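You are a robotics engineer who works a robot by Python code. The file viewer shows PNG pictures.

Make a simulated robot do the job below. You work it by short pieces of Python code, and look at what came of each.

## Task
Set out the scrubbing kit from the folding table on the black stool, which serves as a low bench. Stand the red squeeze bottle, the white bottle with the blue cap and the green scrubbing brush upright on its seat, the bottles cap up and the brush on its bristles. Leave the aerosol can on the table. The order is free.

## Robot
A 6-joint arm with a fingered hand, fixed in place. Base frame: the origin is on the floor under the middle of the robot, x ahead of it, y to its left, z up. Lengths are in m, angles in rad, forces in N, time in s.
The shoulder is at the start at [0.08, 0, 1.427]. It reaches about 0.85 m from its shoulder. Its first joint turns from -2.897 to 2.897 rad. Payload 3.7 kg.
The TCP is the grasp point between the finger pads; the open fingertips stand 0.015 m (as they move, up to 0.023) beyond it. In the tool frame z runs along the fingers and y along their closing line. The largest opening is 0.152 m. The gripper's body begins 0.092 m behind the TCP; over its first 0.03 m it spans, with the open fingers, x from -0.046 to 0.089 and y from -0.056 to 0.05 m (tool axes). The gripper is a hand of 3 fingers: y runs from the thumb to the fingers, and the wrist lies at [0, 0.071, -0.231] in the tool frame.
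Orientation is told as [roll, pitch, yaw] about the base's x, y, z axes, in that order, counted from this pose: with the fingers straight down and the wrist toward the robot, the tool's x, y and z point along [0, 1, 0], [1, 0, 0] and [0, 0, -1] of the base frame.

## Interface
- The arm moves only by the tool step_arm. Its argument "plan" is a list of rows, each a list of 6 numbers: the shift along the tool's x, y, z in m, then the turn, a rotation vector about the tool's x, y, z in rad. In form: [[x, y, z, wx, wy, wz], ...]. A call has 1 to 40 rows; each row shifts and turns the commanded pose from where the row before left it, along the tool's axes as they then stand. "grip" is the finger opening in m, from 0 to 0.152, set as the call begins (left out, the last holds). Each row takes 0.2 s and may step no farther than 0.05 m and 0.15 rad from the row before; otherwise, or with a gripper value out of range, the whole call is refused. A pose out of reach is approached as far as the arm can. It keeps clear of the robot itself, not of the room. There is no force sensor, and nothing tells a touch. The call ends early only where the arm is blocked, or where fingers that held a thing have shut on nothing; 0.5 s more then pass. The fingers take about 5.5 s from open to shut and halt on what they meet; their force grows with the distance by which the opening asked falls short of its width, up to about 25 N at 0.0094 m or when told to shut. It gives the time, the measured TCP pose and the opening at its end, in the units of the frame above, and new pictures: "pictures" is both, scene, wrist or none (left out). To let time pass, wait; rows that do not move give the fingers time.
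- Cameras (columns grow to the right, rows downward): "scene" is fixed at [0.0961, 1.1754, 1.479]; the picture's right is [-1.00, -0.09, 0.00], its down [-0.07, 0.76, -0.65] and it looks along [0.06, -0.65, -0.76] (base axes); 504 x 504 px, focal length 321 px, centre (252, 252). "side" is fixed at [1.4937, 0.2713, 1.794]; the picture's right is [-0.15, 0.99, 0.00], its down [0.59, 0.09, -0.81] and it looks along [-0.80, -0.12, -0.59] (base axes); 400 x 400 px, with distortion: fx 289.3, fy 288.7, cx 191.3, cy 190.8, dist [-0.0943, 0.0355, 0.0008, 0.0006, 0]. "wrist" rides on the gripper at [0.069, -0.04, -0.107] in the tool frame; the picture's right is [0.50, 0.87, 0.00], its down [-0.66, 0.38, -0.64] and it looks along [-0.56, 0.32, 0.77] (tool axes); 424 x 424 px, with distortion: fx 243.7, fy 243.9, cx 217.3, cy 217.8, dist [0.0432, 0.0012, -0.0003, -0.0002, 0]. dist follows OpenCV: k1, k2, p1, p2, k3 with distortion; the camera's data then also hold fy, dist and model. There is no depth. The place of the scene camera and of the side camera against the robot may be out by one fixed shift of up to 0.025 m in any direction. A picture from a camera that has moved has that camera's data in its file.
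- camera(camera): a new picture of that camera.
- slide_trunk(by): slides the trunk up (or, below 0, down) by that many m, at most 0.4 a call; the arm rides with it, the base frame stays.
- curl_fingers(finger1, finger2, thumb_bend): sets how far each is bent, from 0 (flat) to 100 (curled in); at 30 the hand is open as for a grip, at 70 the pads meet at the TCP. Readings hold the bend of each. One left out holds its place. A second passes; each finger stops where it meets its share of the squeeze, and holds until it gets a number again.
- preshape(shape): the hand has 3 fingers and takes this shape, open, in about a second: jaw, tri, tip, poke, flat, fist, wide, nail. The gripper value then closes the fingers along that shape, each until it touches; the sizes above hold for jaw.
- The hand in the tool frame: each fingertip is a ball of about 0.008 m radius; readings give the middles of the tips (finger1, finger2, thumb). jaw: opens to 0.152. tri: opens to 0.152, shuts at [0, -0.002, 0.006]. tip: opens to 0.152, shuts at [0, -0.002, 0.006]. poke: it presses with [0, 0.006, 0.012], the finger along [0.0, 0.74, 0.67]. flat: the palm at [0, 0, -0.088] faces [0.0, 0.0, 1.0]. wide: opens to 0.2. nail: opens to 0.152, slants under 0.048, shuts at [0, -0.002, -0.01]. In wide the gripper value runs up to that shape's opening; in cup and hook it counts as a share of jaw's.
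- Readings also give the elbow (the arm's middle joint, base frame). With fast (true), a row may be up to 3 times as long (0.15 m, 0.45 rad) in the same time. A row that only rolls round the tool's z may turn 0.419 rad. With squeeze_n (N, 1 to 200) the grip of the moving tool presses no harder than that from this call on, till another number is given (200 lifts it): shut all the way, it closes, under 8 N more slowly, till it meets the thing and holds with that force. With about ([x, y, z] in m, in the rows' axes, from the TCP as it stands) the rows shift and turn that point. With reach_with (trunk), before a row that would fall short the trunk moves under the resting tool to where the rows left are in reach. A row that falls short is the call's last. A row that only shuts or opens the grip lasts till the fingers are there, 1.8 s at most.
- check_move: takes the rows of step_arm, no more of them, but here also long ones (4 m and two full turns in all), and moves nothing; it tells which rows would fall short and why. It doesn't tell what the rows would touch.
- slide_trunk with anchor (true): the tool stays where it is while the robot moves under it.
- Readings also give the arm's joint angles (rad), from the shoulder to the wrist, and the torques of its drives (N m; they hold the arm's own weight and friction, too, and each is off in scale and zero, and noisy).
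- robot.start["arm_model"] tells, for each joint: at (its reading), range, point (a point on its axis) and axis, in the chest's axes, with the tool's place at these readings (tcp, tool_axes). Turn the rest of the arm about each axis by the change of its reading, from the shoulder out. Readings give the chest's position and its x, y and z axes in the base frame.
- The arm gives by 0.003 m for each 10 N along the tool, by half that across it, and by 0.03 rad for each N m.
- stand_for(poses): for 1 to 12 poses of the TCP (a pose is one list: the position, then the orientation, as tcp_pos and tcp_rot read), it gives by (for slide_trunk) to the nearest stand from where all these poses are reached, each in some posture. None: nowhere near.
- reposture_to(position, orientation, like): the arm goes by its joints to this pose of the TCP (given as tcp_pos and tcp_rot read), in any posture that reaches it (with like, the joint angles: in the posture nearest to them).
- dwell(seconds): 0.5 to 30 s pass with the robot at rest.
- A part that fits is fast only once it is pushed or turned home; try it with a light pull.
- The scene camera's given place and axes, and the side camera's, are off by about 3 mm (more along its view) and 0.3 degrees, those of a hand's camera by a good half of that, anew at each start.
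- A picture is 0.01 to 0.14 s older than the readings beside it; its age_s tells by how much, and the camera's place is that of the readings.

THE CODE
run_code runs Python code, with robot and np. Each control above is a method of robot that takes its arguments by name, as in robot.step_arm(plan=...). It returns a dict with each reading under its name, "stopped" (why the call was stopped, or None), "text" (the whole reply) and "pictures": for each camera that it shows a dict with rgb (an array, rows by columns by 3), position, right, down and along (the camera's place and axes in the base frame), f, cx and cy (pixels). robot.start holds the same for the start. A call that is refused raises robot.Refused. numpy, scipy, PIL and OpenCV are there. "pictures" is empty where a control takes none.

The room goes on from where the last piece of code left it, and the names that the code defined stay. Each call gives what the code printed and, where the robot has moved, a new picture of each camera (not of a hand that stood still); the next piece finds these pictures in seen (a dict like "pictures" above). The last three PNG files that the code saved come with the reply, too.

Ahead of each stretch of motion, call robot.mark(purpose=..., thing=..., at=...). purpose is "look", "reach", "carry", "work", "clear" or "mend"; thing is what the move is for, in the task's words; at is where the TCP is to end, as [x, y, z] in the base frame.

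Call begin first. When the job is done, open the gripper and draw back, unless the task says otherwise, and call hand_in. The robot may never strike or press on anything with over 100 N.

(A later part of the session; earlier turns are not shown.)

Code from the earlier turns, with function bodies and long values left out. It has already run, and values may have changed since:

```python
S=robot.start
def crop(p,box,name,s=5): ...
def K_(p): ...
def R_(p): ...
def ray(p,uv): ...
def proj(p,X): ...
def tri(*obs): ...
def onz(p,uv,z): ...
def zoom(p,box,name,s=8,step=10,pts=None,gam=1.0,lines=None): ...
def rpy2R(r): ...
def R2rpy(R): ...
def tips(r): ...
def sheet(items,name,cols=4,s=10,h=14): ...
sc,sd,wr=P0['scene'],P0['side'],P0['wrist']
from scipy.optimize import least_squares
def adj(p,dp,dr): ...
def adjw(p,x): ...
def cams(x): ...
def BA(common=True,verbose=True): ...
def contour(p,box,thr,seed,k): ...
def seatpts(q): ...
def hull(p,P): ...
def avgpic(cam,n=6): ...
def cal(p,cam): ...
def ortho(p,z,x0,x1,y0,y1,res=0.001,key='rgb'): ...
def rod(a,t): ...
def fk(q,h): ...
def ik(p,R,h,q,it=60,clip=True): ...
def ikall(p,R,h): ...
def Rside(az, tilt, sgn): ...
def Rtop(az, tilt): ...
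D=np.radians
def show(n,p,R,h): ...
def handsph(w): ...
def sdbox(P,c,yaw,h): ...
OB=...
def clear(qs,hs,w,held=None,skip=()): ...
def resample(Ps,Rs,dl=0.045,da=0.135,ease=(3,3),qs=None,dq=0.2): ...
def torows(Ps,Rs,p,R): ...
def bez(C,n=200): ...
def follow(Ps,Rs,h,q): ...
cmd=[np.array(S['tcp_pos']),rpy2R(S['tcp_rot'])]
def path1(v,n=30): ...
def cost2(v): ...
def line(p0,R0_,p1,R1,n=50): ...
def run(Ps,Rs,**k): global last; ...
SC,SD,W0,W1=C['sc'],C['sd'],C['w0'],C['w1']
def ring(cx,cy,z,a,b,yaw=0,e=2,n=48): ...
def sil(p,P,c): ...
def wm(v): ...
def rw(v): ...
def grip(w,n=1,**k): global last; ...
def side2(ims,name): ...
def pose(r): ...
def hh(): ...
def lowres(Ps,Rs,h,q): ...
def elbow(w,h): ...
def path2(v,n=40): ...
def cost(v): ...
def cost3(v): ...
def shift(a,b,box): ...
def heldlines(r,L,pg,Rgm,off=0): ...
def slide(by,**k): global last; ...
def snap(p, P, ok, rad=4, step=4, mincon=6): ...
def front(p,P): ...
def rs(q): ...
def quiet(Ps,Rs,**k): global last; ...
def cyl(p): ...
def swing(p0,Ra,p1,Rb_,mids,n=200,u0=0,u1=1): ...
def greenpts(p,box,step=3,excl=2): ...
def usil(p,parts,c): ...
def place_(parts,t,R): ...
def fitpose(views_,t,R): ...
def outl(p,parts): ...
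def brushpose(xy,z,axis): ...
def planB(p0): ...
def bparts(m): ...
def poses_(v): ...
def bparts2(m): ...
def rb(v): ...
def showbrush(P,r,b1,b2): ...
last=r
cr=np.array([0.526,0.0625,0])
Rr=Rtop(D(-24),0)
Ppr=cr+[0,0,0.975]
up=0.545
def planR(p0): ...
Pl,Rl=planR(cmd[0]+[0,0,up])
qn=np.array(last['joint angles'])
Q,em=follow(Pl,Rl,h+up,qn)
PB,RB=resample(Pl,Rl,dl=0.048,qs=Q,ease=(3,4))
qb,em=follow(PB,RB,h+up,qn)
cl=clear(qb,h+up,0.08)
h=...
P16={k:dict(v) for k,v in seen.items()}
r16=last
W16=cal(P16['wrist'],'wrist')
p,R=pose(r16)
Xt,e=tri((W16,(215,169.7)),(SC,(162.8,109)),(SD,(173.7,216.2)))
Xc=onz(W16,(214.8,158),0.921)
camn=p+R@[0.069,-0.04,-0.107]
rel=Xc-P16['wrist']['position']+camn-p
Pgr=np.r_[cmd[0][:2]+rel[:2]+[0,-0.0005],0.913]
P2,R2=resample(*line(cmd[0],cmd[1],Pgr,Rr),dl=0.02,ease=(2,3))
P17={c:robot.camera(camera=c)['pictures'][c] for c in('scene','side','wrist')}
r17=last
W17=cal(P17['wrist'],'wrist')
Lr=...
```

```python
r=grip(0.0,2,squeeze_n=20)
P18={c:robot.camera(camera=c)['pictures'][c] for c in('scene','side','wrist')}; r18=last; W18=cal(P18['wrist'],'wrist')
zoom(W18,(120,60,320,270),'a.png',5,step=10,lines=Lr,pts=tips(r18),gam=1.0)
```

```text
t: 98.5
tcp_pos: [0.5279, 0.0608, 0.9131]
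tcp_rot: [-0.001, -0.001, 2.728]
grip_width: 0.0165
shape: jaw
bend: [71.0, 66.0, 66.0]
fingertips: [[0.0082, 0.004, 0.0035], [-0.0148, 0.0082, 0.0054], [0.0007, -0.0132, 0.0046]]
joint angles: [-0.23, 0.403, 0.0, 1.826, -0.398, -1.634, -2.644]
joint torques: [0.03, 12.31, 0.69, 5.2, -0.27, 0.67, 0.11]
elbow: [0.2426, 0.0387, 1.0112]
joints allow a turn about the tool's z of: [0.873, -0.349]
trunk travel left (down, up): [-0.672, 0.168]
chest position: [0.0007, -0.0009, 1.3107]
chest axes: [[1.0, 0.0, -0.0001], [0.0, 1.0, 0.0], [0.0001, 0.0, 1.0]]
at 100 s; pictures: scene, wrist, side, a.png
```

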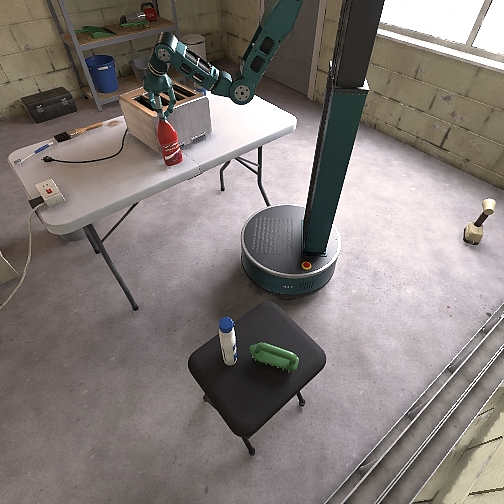

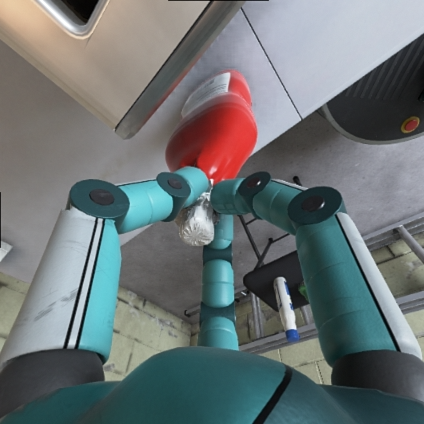

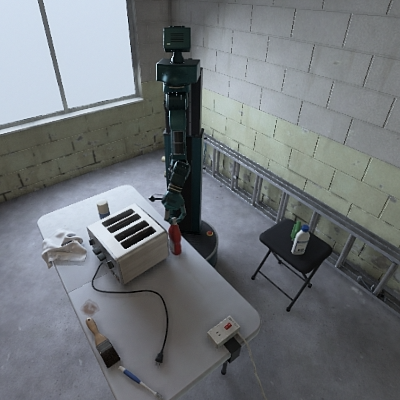

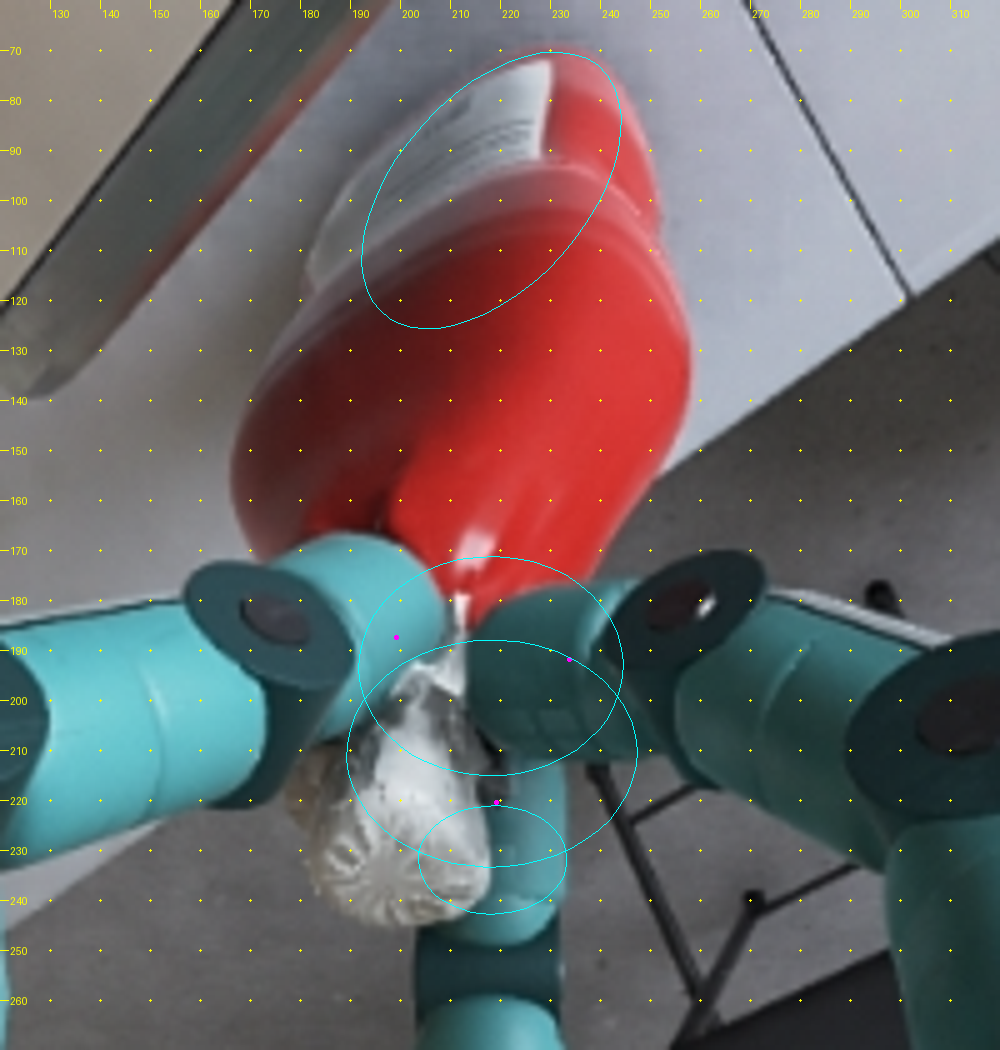

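```python
robot.mark(purpose='mend',thing='red squeeze bottle',at=cmd[0].tolist())
r=grip(0.0,1,squeeze_n=9)
P19={c:robot.camera(camera=c)['pictures'][c] for c in('wrist',)}; r19=last; W19=cal(P19['wrist'],'wrist')
zoom(W19,(120,60,320,270),'a.png',5,step=10,lines=Lr,pts=tips(r19),gam=1.0)
```

```text
t: 101.8
tcp_pos: [0.5293, 0.0624, 0.9138]
tcp_rot: [-0.001, 0.002, 2.728]
grip_width: 0.0149
shape: jaw
bend: [75.0, 66.0, 66.0]
fingertips: [[-0.0002, 0.0002, -0.0013], [-0.0137, 0.0072, 0.0068], [-0.0006, -0.0157, 0.0054]]
joint angles: [-0.23, 0.405, 0.0, 1.829, -0.398, -1.635, -2.646]
joint torques: [-0.1, 10.05, 0.65, 3.95, 0.03, 0.51, 0.17]
elbow: [0.2426, 0.0387, 1.0112]
joints allow a turn about the tool's z of: [0.873, -0.349]
trunk travel left (down, up): [-0.672, 0.168]
chest position: [0.0003, -0.001, 1.3107]
chest axes: [[1.0, 0.0, 0.0003], [0.0, 1.0, 0.0001], [-0.0003, -0.0001, 1.0]]
at 103 s; pictures: scene, wrist, side, a.png
```

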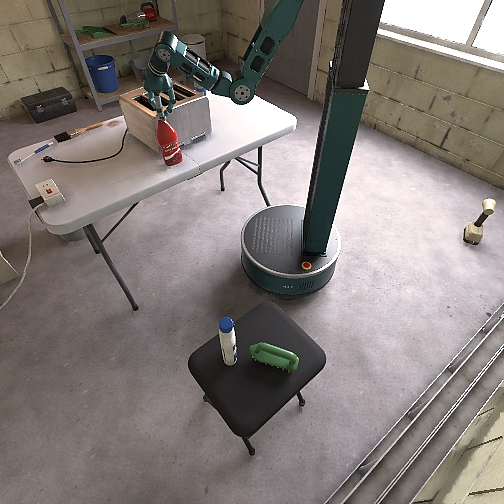

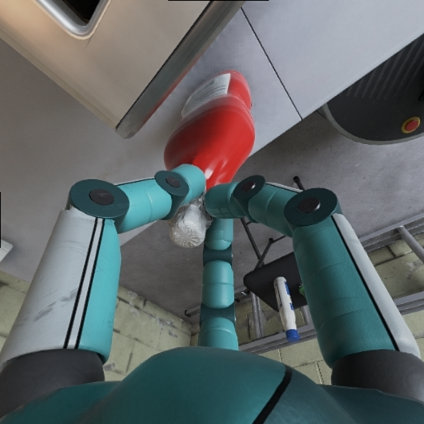

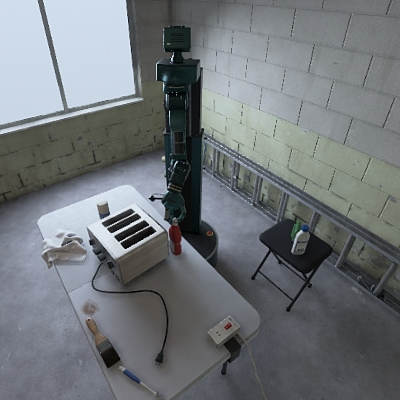

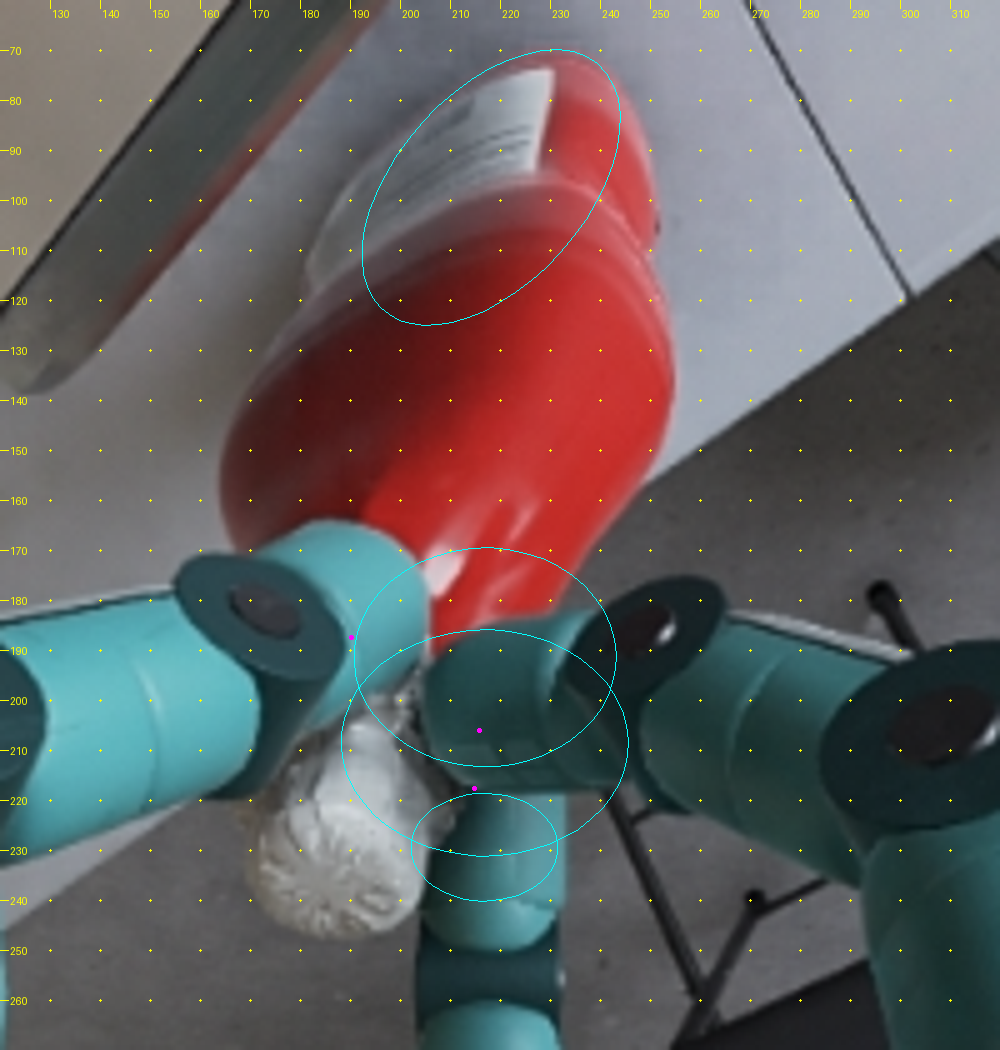

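```python
robot.mark(purpose='mend',thing='red squeeze bottle',at=cmd[0].tolist())
r=grip(0.052,1)
P20={c:robot.camera(camera=c)['pictures'][c] for c in('wrist',)}; r20=last; W20=cal(P20['wrist'],'wrist')
zoom(W20,(120,60,320,270),'a.png',5,step=10,lines=Lr,pts=tips(r20),gam=1.0)
```

```text
t: 104.7
tcp_pos: [0.5293, 0.0613, 0.9139]
tcp_rot: [-0.001, 0.001, 2.728]
grip_width: 0.0536
shape: jaw
bend: [57.0, 56.0, 56.0]
fingertips: [[0.0281, 0.0171, 0.0058], [-0.0298, 0.0172, 0.0063], [0.0002, -0.0356, 0.0058]]
joint angles: [-0.23, 0.403, 0.0, 1.826, -0.398, -1.635, -2.646]
joint torques: [0.16, 11.49, 0.71, 4.41, -0.25, 0.5, 0.04]
elbow: [0.2426, 0.0387, 1.0112]
joints allow a turn about the tool's z of: [0.873, -0.349]
trunk travel left (down, up): [-0.672, 0.168]
chest position: [0.0004, -0.0009, 1.3107]
chest axes: [[1.0, 0.0001, 0.0002], [-0.0001, 1.0, 0.0], [-0.0002, 0.0, 1.0]]
at 106 s; pictures: scene, wrist, side, a.png
```

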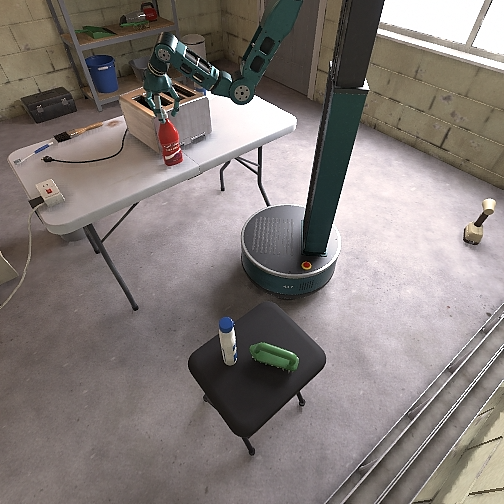

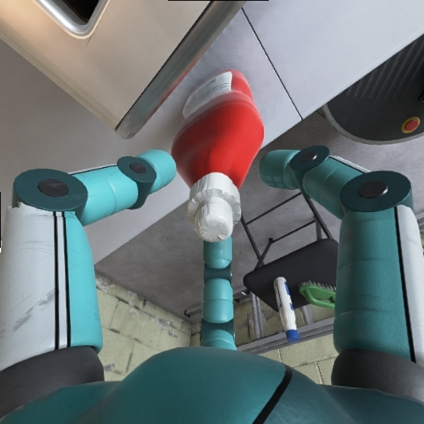

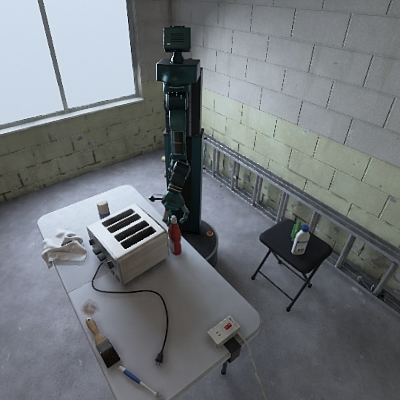

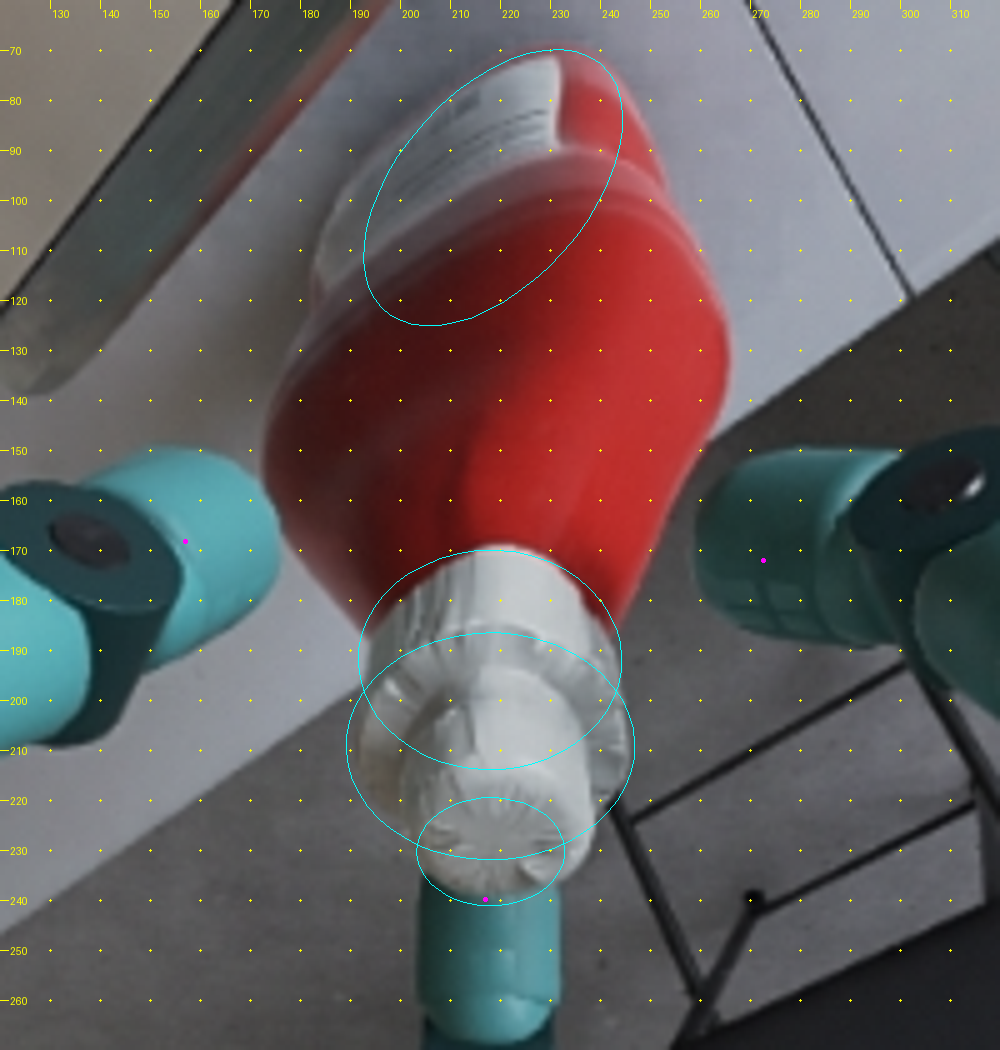

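```python
import time
time.sleep(2)
r=robot.camera(camera='wrist');print(r['text']);W21=cal(r['pictures']['wrist'],'wrist')
side2([zoom(w,(175,150,260,255),None,6,step=10,gam=1.2) for w in(W17,W20,W21)],'a.png')
```

```text
taken
at 107 s; pictures: a.png
```

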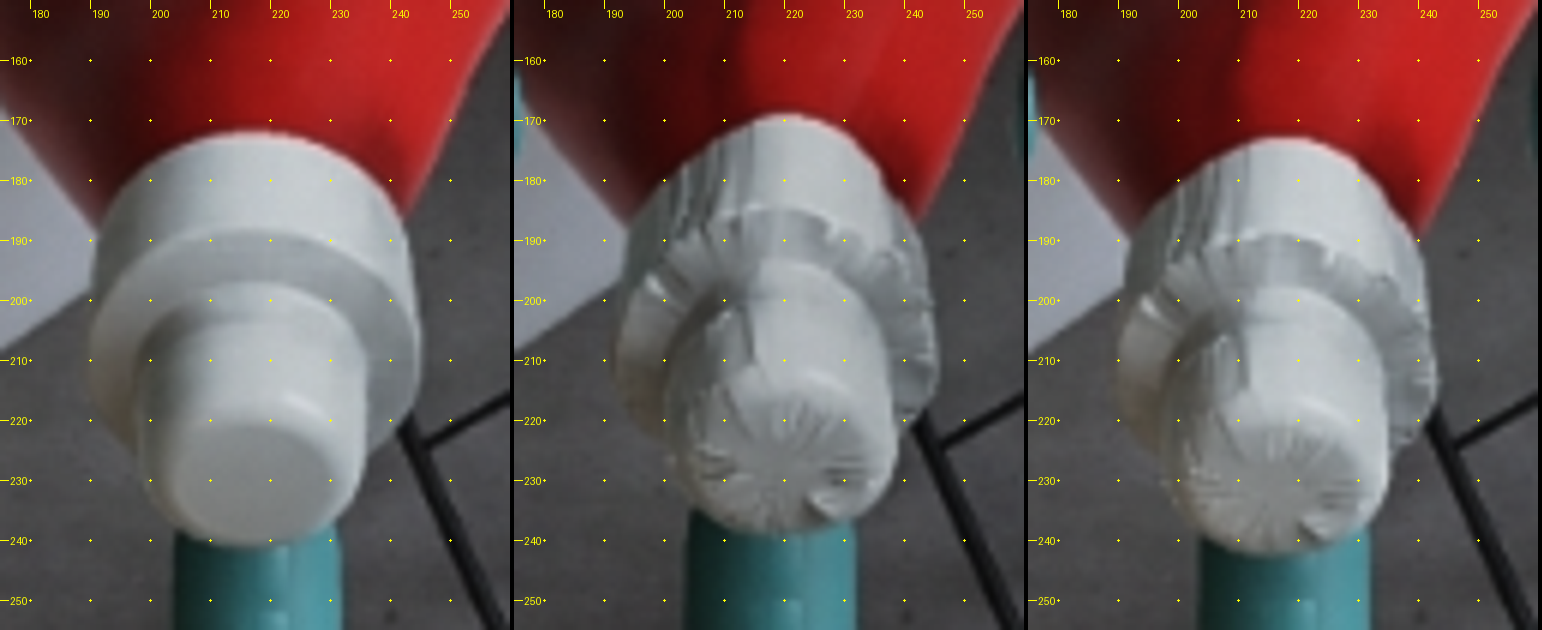

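```python
robot.mark(purpose='mend',thing='red squeeze bottle',at=cmd[0].tolist())
r=grip(0.0225,1,squeeze_n=9,pictures='wrist')
P22=r['pictures']; r22=last; W22=cal(P22['wrist'],'wrist')
zoom(W22,(120,60,320,270),'a.png',5,step=10,lines=Lr,pts=tips(r22),gam=1.0)
```

```text
t: 108.0
tcp_pos: [0.5293, 0.0624, 0.9106]
tcp_rot: [0.0, -0.001, 2.728]
grip_width: 0.0284
shape: jaw
bend: [67.0, 65.0, 63.0]
fingertips: [[0.0145, 0.0078, 0.0037], [-0.0154, 0.0098, 0.0036], [0.0003, -0.0183, 0.0039]]
joint angles: [-0.23, 0.403, 0.0, 1.824, -0.398, -1.634, -2.644]
joint torques: [-0.03, 11.48, 0.58, 4.99, -0.32, 0.69, 0.08]
elbow: [0.2426, 0.0387, 1.0112]
joints allow a turn about the tool's z of: [0.873, -0.349]
trunk travel left (down, up): [-0.672, 0.168]
chest position: [0.0008, -0.0008, 1.3107]
chest axes: [[1.0, 0.0, -0.0002], [0.0, 1.0, -0.0001], [0.0002, 0.0001, 1.0]]
at 109 s; pictures: scene, wrist, side, a.png
```

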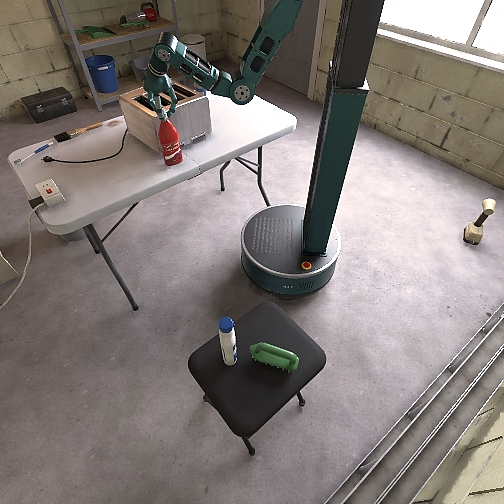

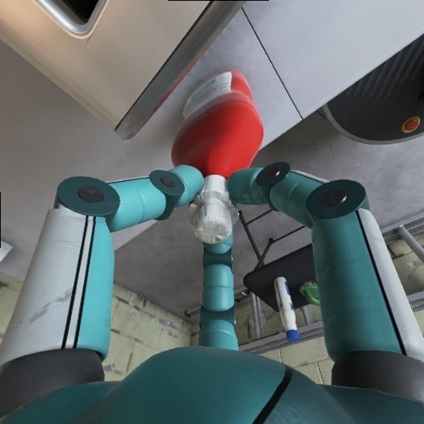

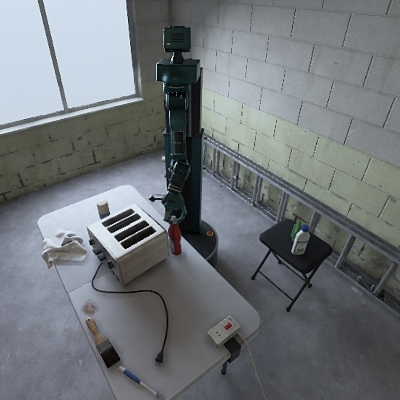

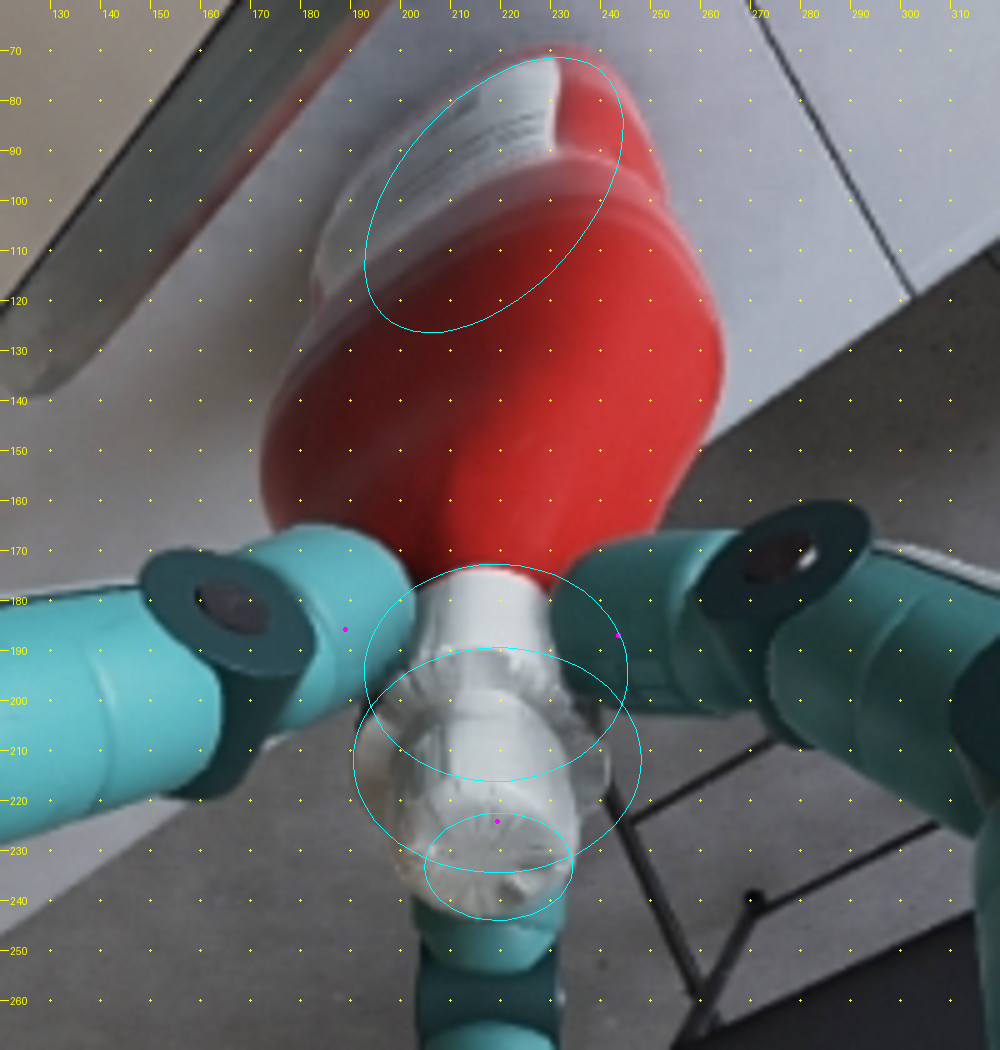

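```python
ref=seen['wrist']
Ppl=np.array([0.113,0.655,0.652])
robot.mark(purpose='carry',thing='red squeeze bottle',at=Ppl.tolist())
r=run([cmd[0]+[0,0,d] for d in(0.003,0.008,0.012)],[cmd[1]]*3,pictures='both')
P23=r['pictures'];r23=r
print(shift(ref,P23['wrist'],(200,215,235,245)),shift(ref,P23['wrist'],(205,72,245,110)))
side2([zoom(w,(150,55,290,265),None,5,step=10) for w in(ref,P23['wrist'])],'a.png')
side2([zoom(w,(145,95,200,175),None,10,step=5) for w in(P17['scene'],P23['scene'])],'b.png')
```

```text
t: 110.5
tcp_pos: [0.5295, 0.0617, 0.9242]
tcp_rot: [0.0, -0.001, 2.728]
grip_width: 0.021
shape: jaw
bend: [66.0, 62.0, 64.0]
fingertips: [[0.0146, 0.009, 0.0061], [-0.02, 0.0117, 0.0082], [0.0, -0.0215, 0.0069]]
joint angles: [-0.23, 0.421, 0.0, 1.845, -0.4, -1.67, -2.66]
joint torques: [0.34, 13.57, 0.56, 5.45, -0.37, 0.78, 0.08]
elbow: [0.2479, 0.0373, 1.0155]
joints allow a turn about the tool's z of: [0.873, -0.349]
trunk travel left (down, up): [-0.672, 0.168]
chest position: [0.0011, -0.0008, 1.3107]
chest axes: [[1.0, 0.0, -0.0004], [0.0, 1.0, -0.0001], [0.0004, 0.0001, 1.0]]
err [ 1.445 -0.587 -0.8  ] [0.023 0.052 0.303]
(-4, -11, 0.83) (-8, 5, 0.95)
at 111 s; pictures: scene, wrist, side, a.png, b.png
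```

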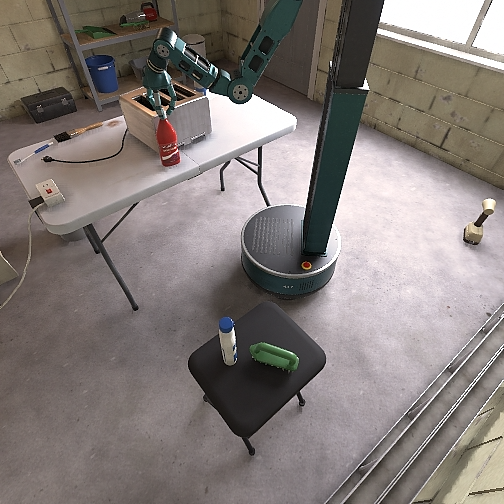

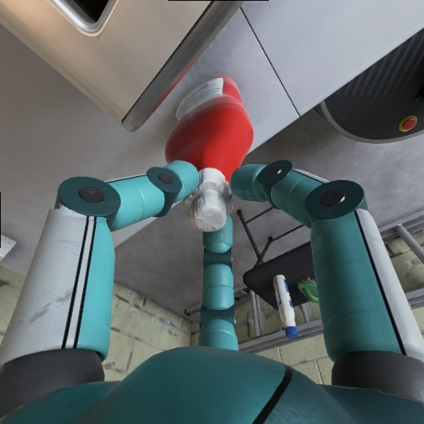

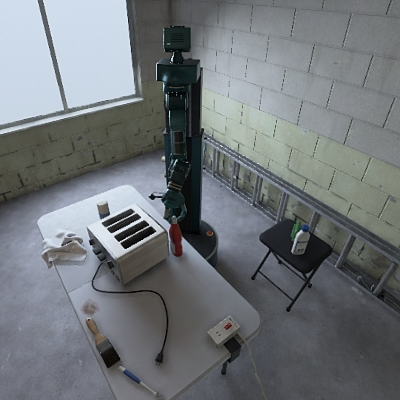

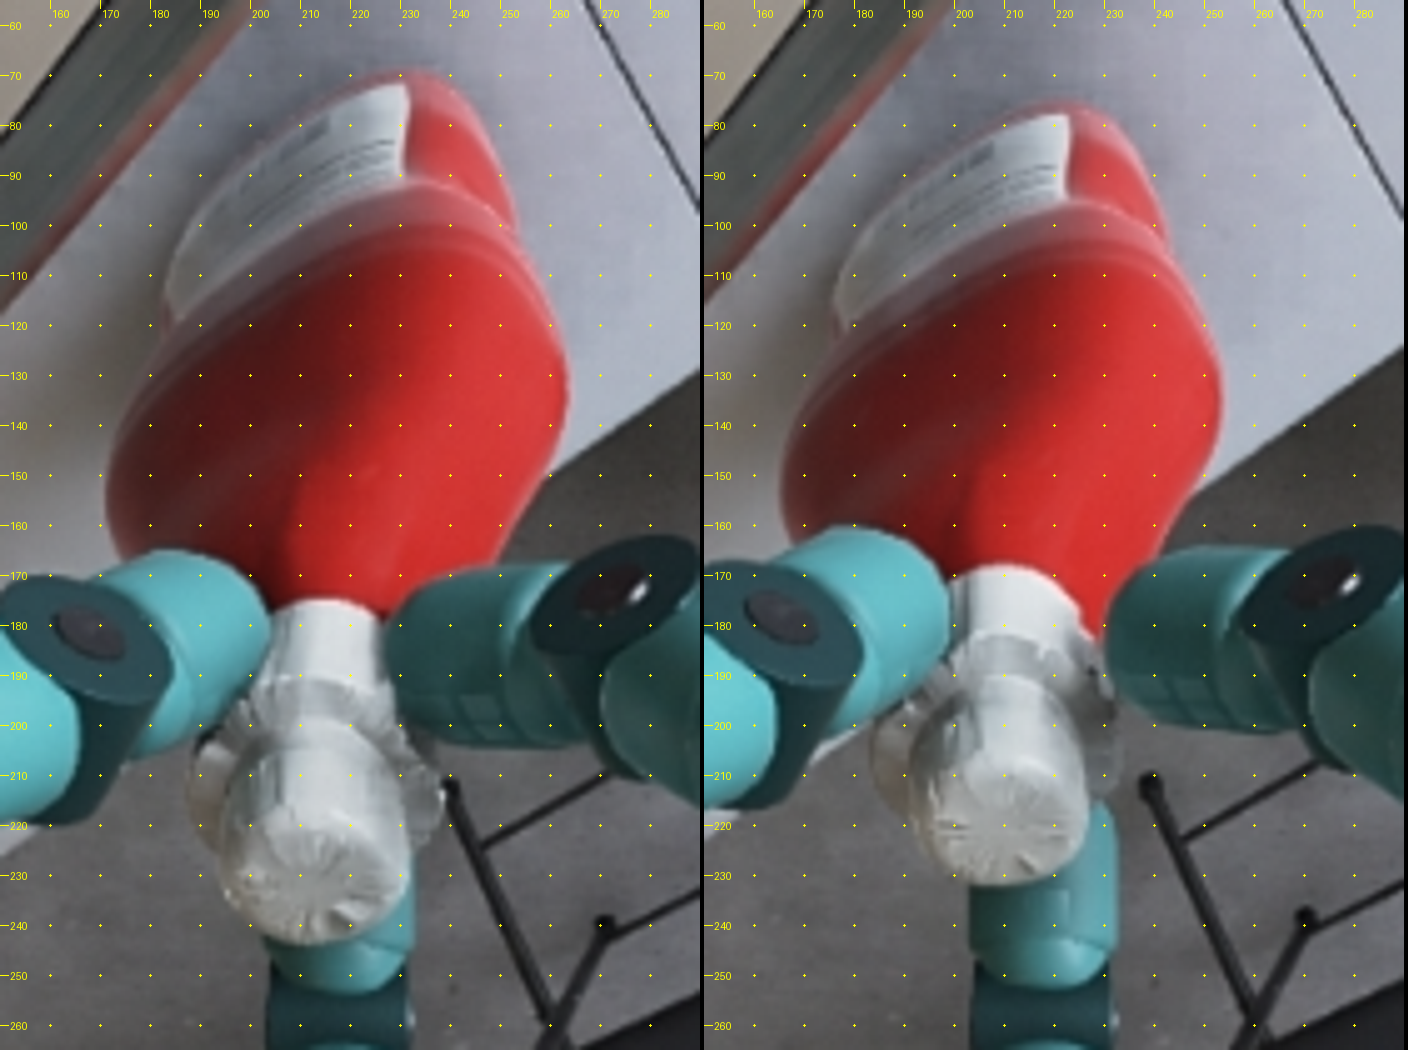

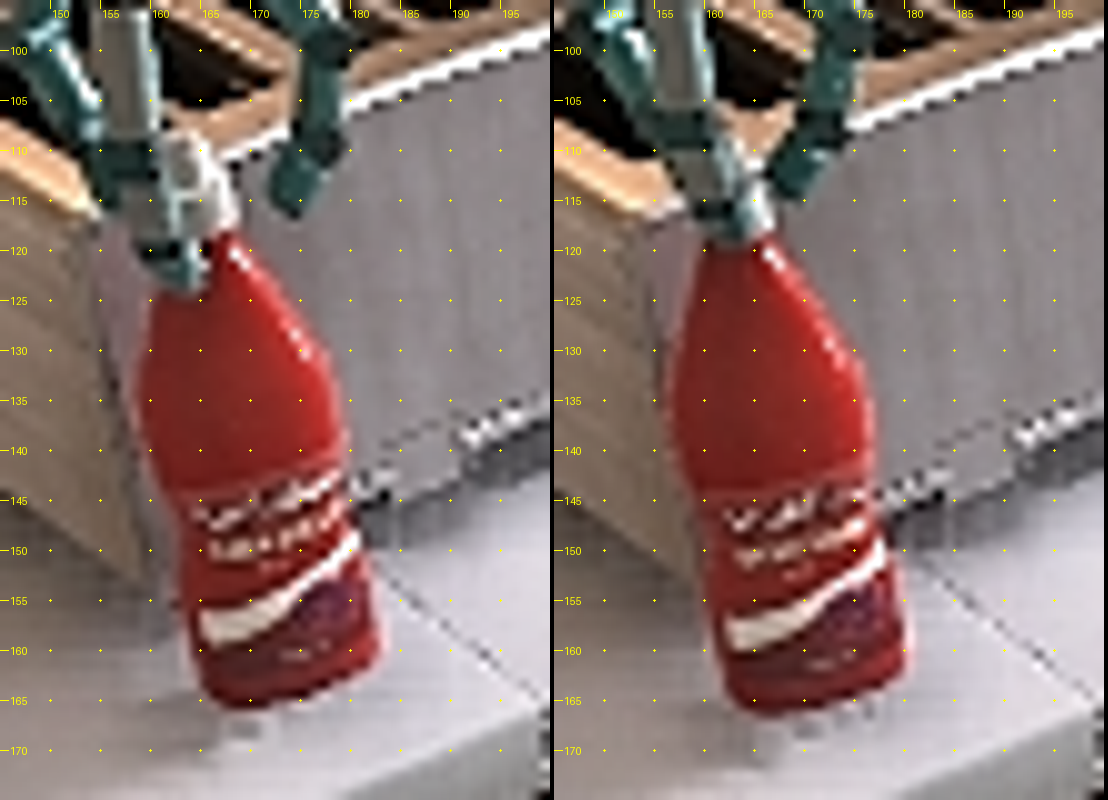

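```python
robot.mark(purpose='mend',thing='red squeeze bottle',at=(cmd[0]-[0,0,0.004]).tolist())
r=quiet([cmd[0]-[0,0,0.004]],[cmd[1]])
r=grip(0.07,1)
```

```text
111.4 cmd z 0.921 [0.5287, 0.0618, 0.9209] [-0.001, 0.001, 2.728] [0.27, 10.5, 0.64, 4.51, -0.31, 0.31, 0.03] 0.0211
t: 112.6
tcp_pos: [0.5283, 0.0615, 0.9204]
tcp_rot: [-0.001, 0.001, 2.728]
grip_width: 0.0697
shape: jaw
bend: [52.0, 52.0, 52.0]
fingertips: [[0.0363, 0.0211, 0.0061], [-0.0372, 0.0217, 0.006], [0.0002, -0.0434, 0.0058]]
joint angles: [-0.23, 0.415, 0.0, 1.841, -0.4, -1.66, -2.655]
joint torques: [-0.01, 11.41, 0.4, 4.5, -0.23, 0.57, 0.07]
elbow: [0.2476, 0.038, 1.0148]
joints allow a turn about the tool's z of: [0.873, -0.349]
trunk travel left (down, up): [-0.672, 0.168]
chest position: [0.0007, -0.0008, 1.3107]
chest axes: [[1.0, 0.0, -0.0001], [0.0, 1.0, -0.0001], [0.0001, 0.0001, 1.0]]
at 113 s; pictures: scene, wrist, side
```

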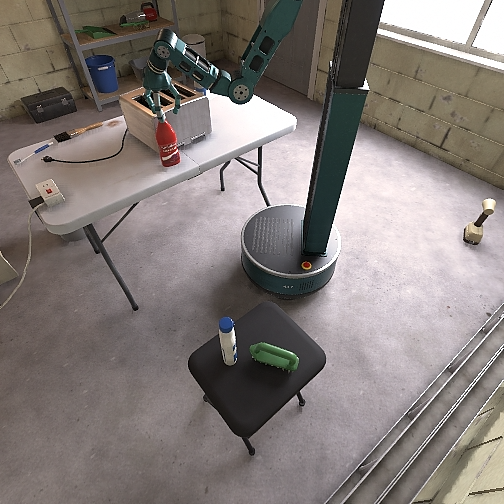

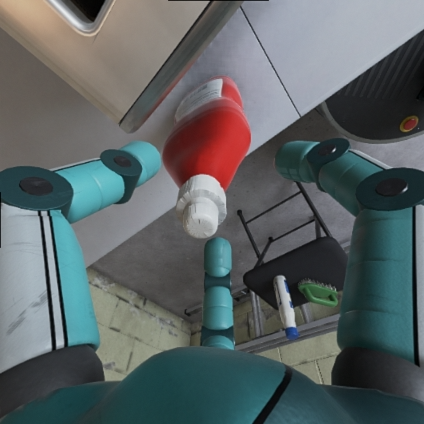

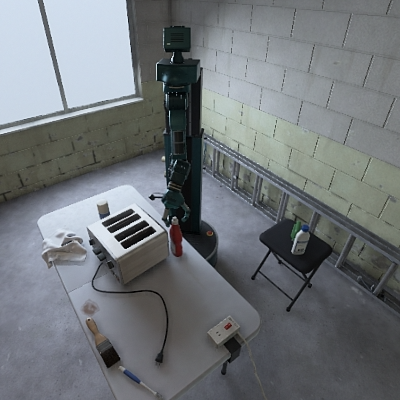

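```python
P24={k:dict(v) for k,v in seen.items()}; r24=last; W24=cal(P24['wrist'],'wrist');sc24,sd24=cal(P24['scene'],'scene'),cal(P24['side'],'side')
WT=dict(wr);p_,R__=pose(S);WT['position']=np.array([0.069,-0.04,-0.107])
for k in('right','down','along'):WT[k]=R__.T@wr[k]
for b,kn,dip in((30,(15,185),(34,122)),(35,(3,185),(53,130)),(39,(4,186),(68,138)),(44,(10,185),(94,150)),(49,(25,185),(113,157)),(52,(36,187),(122,161)),(55,(49,189),(134,166)),(61,(80,193),(159,177))):
    o,v=ray(WT,kn);o2,v2=ray(WT,dip);print(b,o+v*(0.011-o[0])/v[0],o2+v2*(0.010-o2[0])/v2[0])
zoom(W24,(60,0,300,250),'a.png',5,step=10,gam=.8)
zoom(W16,(60,0,300,200),'b.png',5,step=10,gam=.8)
side2([zoom(sc24,(140,100,195,172),None,11,step=5),zoom(sd24,(150,205,190,262),None,14,step=5,gam=.7)],'c.png')
```

```text
30 [ 0.011 -0.068 -0.051] [ 0.01  -0.08  -0.018]
35 [ 0.011 -0.07  -0.052] [ 0.01  -0.074 -0.017]
39 [ 0.011 -0.07  -0.052] [ 0.01  -0.069 -0.018]
44 [ 0.011 -0.069 -0.051] [ 0.01  -0.06  -0.018]
49 [ 0.011 -0.067 -0.049] [ 0.01  -0.053 -0.017]
52 [ 0.011 -0.064 -0.049] [ 0.01  -0.05  -0.017]
55 [ 0.011 -0.062 -0.047] [ 0.01  -0.045 -0.016]
61 [ 0.011 -0.055 -0.044] [ 0.01  -0.034 -0.016]
at 113 s; pictures: a.png, b.png, c.png
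```

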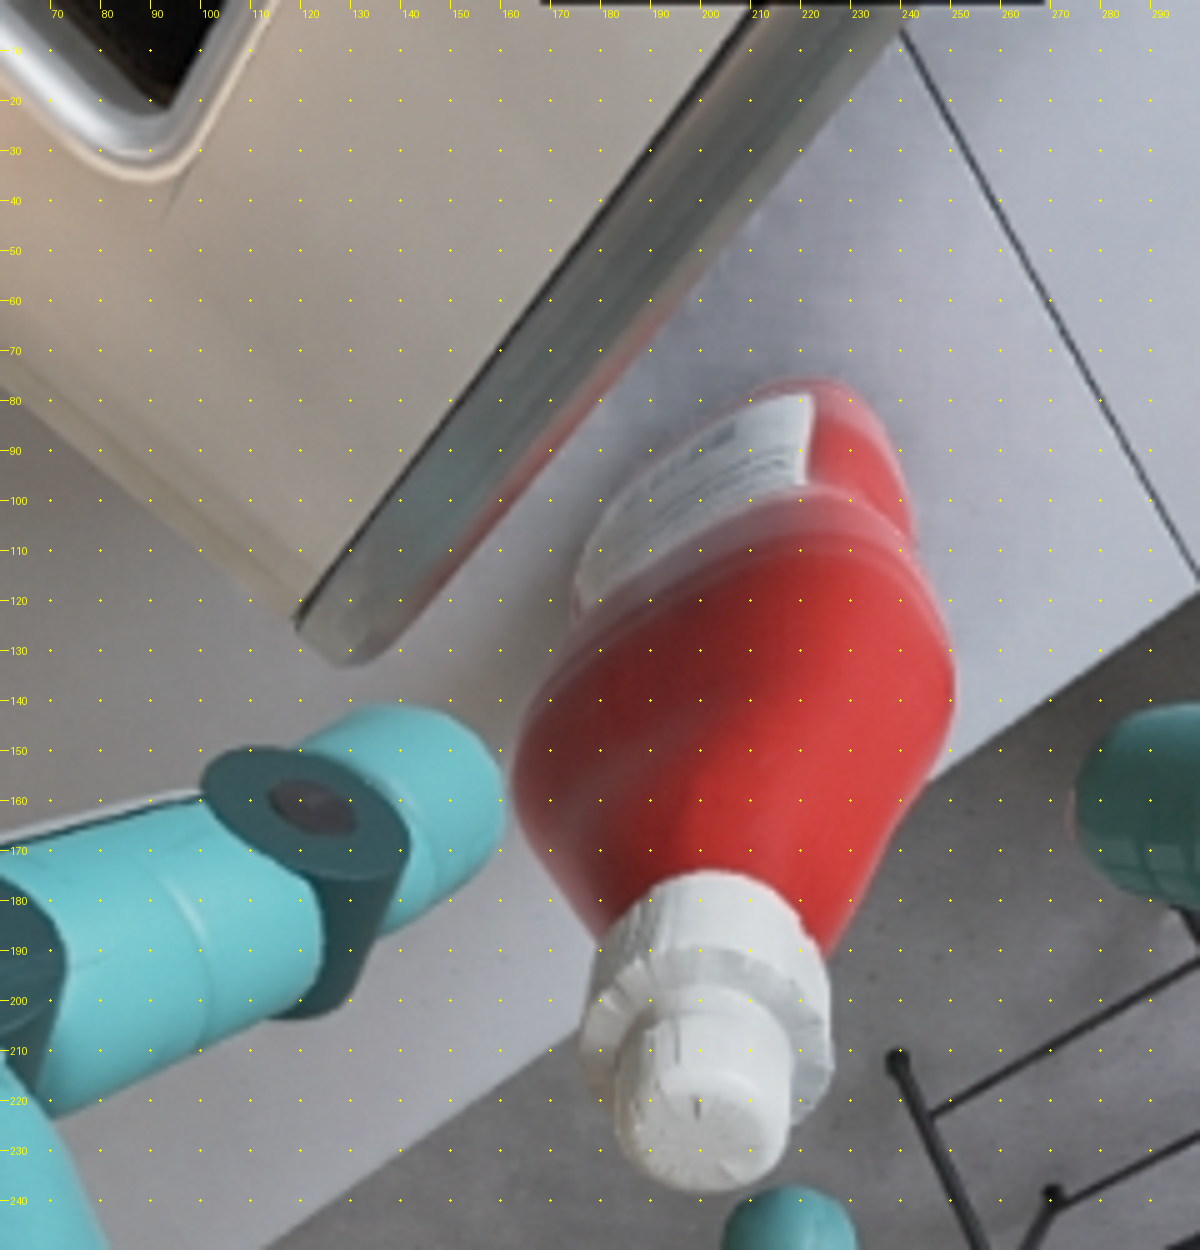

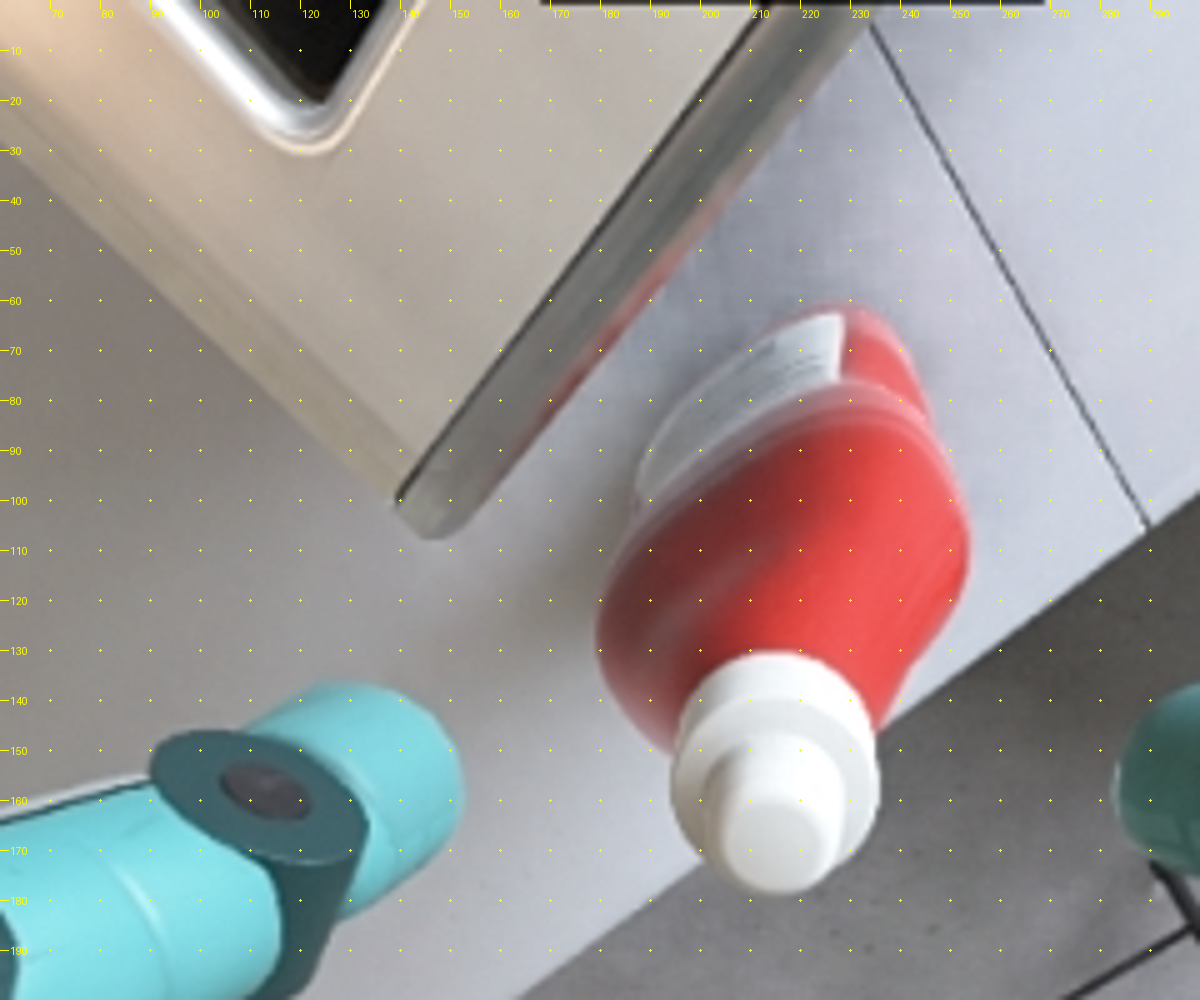

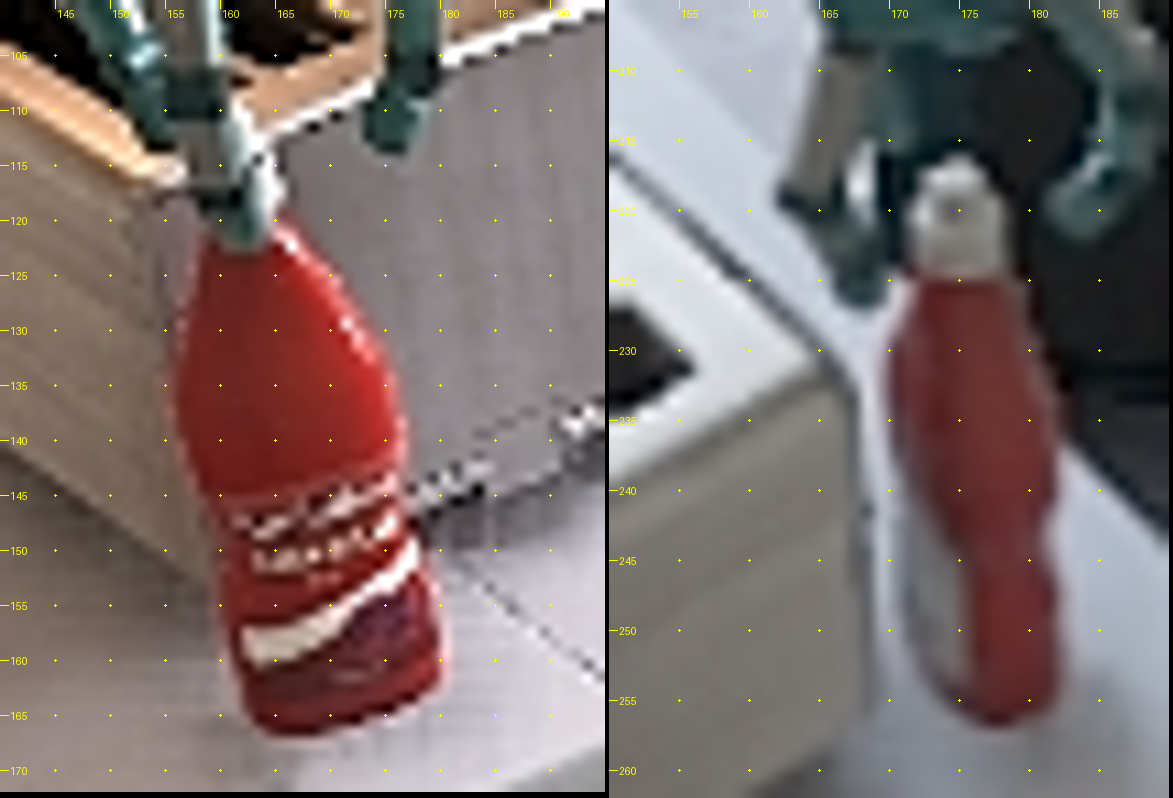

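```python
zs=np.array([0.716,0.745,0.785,0.815,0.842,0.905])
def rparts(c,yaw,a,b):
    Rg_=[ring(c[0],c[1],z,aa,bb,yaw,2.3,40) for z,aa,bb in zip(zs,np.r_[a,0.0135],np.r_[b,0.0135])];return [np.vstack([u,v]) for u,v in zip(Rg_[:-1],Rg_[1:])]
rd=[(0,W16,[(228,61),(215,65),(200,76),(190,88),(187,100),(181,116),(179,128),(184,141),(238,66),(244,80),(251,95),(254,109),(250,123),(240,137)]),
(0,W0,[(283,296),(295,293),(307,294.5),(312.5,308),(315,322),(321,333),(323.8,345),(322.5,360),(282,303),(286,317),(289,330),(291,345),(300,361)]),
(0,SC,[(168,166),(176,164.5),(183,160),(181.5,150),(179,138),(177,130),(172,123),(160,126),(158.3,135),(161,144),(162.8,152),(164,162)]),
(0,SD,[(176.5,255.2),(181.3,251),(180.3,241),(181.3,234),(168,231),(170,240),(170.8,250)]),
(1,W24,[(221,75.5),(205,81),(188,93),(177,108),(174,122),(166,138),(162,155),(168,172),(178,185),(233,81),(241,98),(247,120),(251.3,139),(246,155),(234,175)]),
(1,sc24,[(166,167),(174,165.5),(180.5,161),(179,151),(176.7,139),(174,131),(157,127),(155.5,136),(158.5,145),(160,153),(161.3,163)]),
(1,sd24,[(178,257),(182.6,253),(181.5,243),(182.5,236),(169.5,232),(171,242),(171.8,251)])]
a0=np.array([.036,.038,.035,.039,.04]);b0=np.array([.021,.023,.022,.024,.023])
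def rr(v):
    PS=[rparts(v[0:2],v[2],v[6:11],v[11:16]),rparts(v[3:5],v[5],v[6:11],v[11:16])]
    return np.r_[np.concatenate([usil(p,PS[i],c) for i,p,c in rd]),(v[6:]-np.r_[a0,b0])/0.005]
s=least_squares(rr,np.r_[0.5285,0.0615,D(45),0.536,0.07,D(45),a0,b0],x_scale=0.01,max_nfev=20);vr=s.x;print(vr.round(4).tolist(),np.degrees(vr[[2,5]]),np.median(abs(s.fun)))
print('cap',onz(W24,(201,227),0.936))
print('toaster corner',tri((W24,(119,125)),(W16,(139,100)),(SD,(164.5,231))))
for w_,pts in((W24,[(140,126),(190,66),(238,8),(118,126),(62,78)]),(W16,[(153,103),(190,60),(232,7),(138,100),(62,24)])): print([onz(w_,u,0.880) for u in pts])
print('table edge',onz(W16,(289,106),0.712),onz(W16,(240,143),0.712))
```

```text
[0.5286, 0.0615, 0.657, 0.5387, 0.0684, 0.6058, 0.0377, 0.0377, 0.0336, 0.0381, 0.0376, 0.0238, 0.0268, 0.0208, 0.0269, 0.0242] [37.641 34.709] 0.4945728360733028
cap [0.538 0.067 0.936]
toaster corner (array([0.586, 0.034, 0.896]), [0.0012, 0.0022, 0.0034])
[array([0.579, 0.04 , 0.88 ]), array([0.55 , 0.007, 0.88 ]), array([ 0.529, -0.018,  0.88 ]), array([0.592, 0.042, 0.88 ]), array([0.617, 0.02 , 0.88 ])]
[array([0.579, 0.041, 0.88 ]), array([0.551, 0.011, 0.88 ]), array([ 0.527, -0.019,  0.88 ]), array([0.59, 0.04, 0.88]), array([0.632, 0.002, 0.88 ])]
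table edge [0.423 0.074 0.712] [0.483 0.135 0.712]
at 113 s; pictures: none, as the robot has not moved
```

```python
OB['toaster']=([0.590,-0.1425,0.805],D(49),[0.139,0.129,0.091])
p,R=pose(r24);Xn=onz(W24,(201,227),0.936);camn=p+R@[0.069,-0.04,-0.107]
rel=Xn-P24['wrist']['position']+camn-p;print(rel)
Pgr=np.r_[cmd[0][:2]+rel[:2],0.9052]
robot.mark(purpose='mend',thing='red squeeze bottle',at=Pgr.tolist())
Pl=bez([cmd[0],np.r_[Pgr[:2],cmd[0][2]-0.003],Pgr],6)[1:]
r=run(list(Pl),[cmd[1]]*5,grip=0.042,squeeze_n=22,pictures='wrist')
r25=r;W25=cal(r['pictures']['wrist'],'wrist')
Lr=[ring(Xn[0],Xn[1],z,a,b,D(35)) for z,a,b in((0.714,.037,.023),(0.905,.015,.015),(0.921,.015,.015),(0.936,.007,.007))]
zoom(W25,(120,60,320,270),'a.png',5,step=10,lines=Lr,pts=np.vstack([tips(r25),tips(r25).mean(0)]))
```

```text
[0.008 0.005 0.016]
t: 114.9
tcp_pos: [0.5365, 0.0672, 0.9062]
tcp_rot: [-0.001, 0.001, 2.728]
grip_width: 0.0394
shape: jaw
bend: [60.0, 60.0, 60.0]
fingertips: [[0.024, 0.0136, 0.0065], [-0.0246, 0.0138, 0.0062], [0.0008, -0.029, 0.0064]]
joint angles: [-0.237, 0.415, 0.0, 1.775, -0.401, -1.6, -2.625]
joint torques: [0.01, 10.95, 0.63, 5.01, -0.23, 0.59, 0.08]
elbow: [0.2455, 0.0389, 1.0131]
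joints allow a turn about the tool's z of: [0.873, -0.349]
trunk travel left (down, up): [-0.672, 0.168]
chest position: [0.0006, -0.0009, 1.3108]
chest axes: [[1.0, 0.0, 0.0], [0.0, 1.0, 0.0], [0.0, 0.0, 1.0]]
err [0.49  0.126 1.   ] [ 0.029 -0.076  0.303]
at 115 s; pictures: scene, wrist, side, a.png
```

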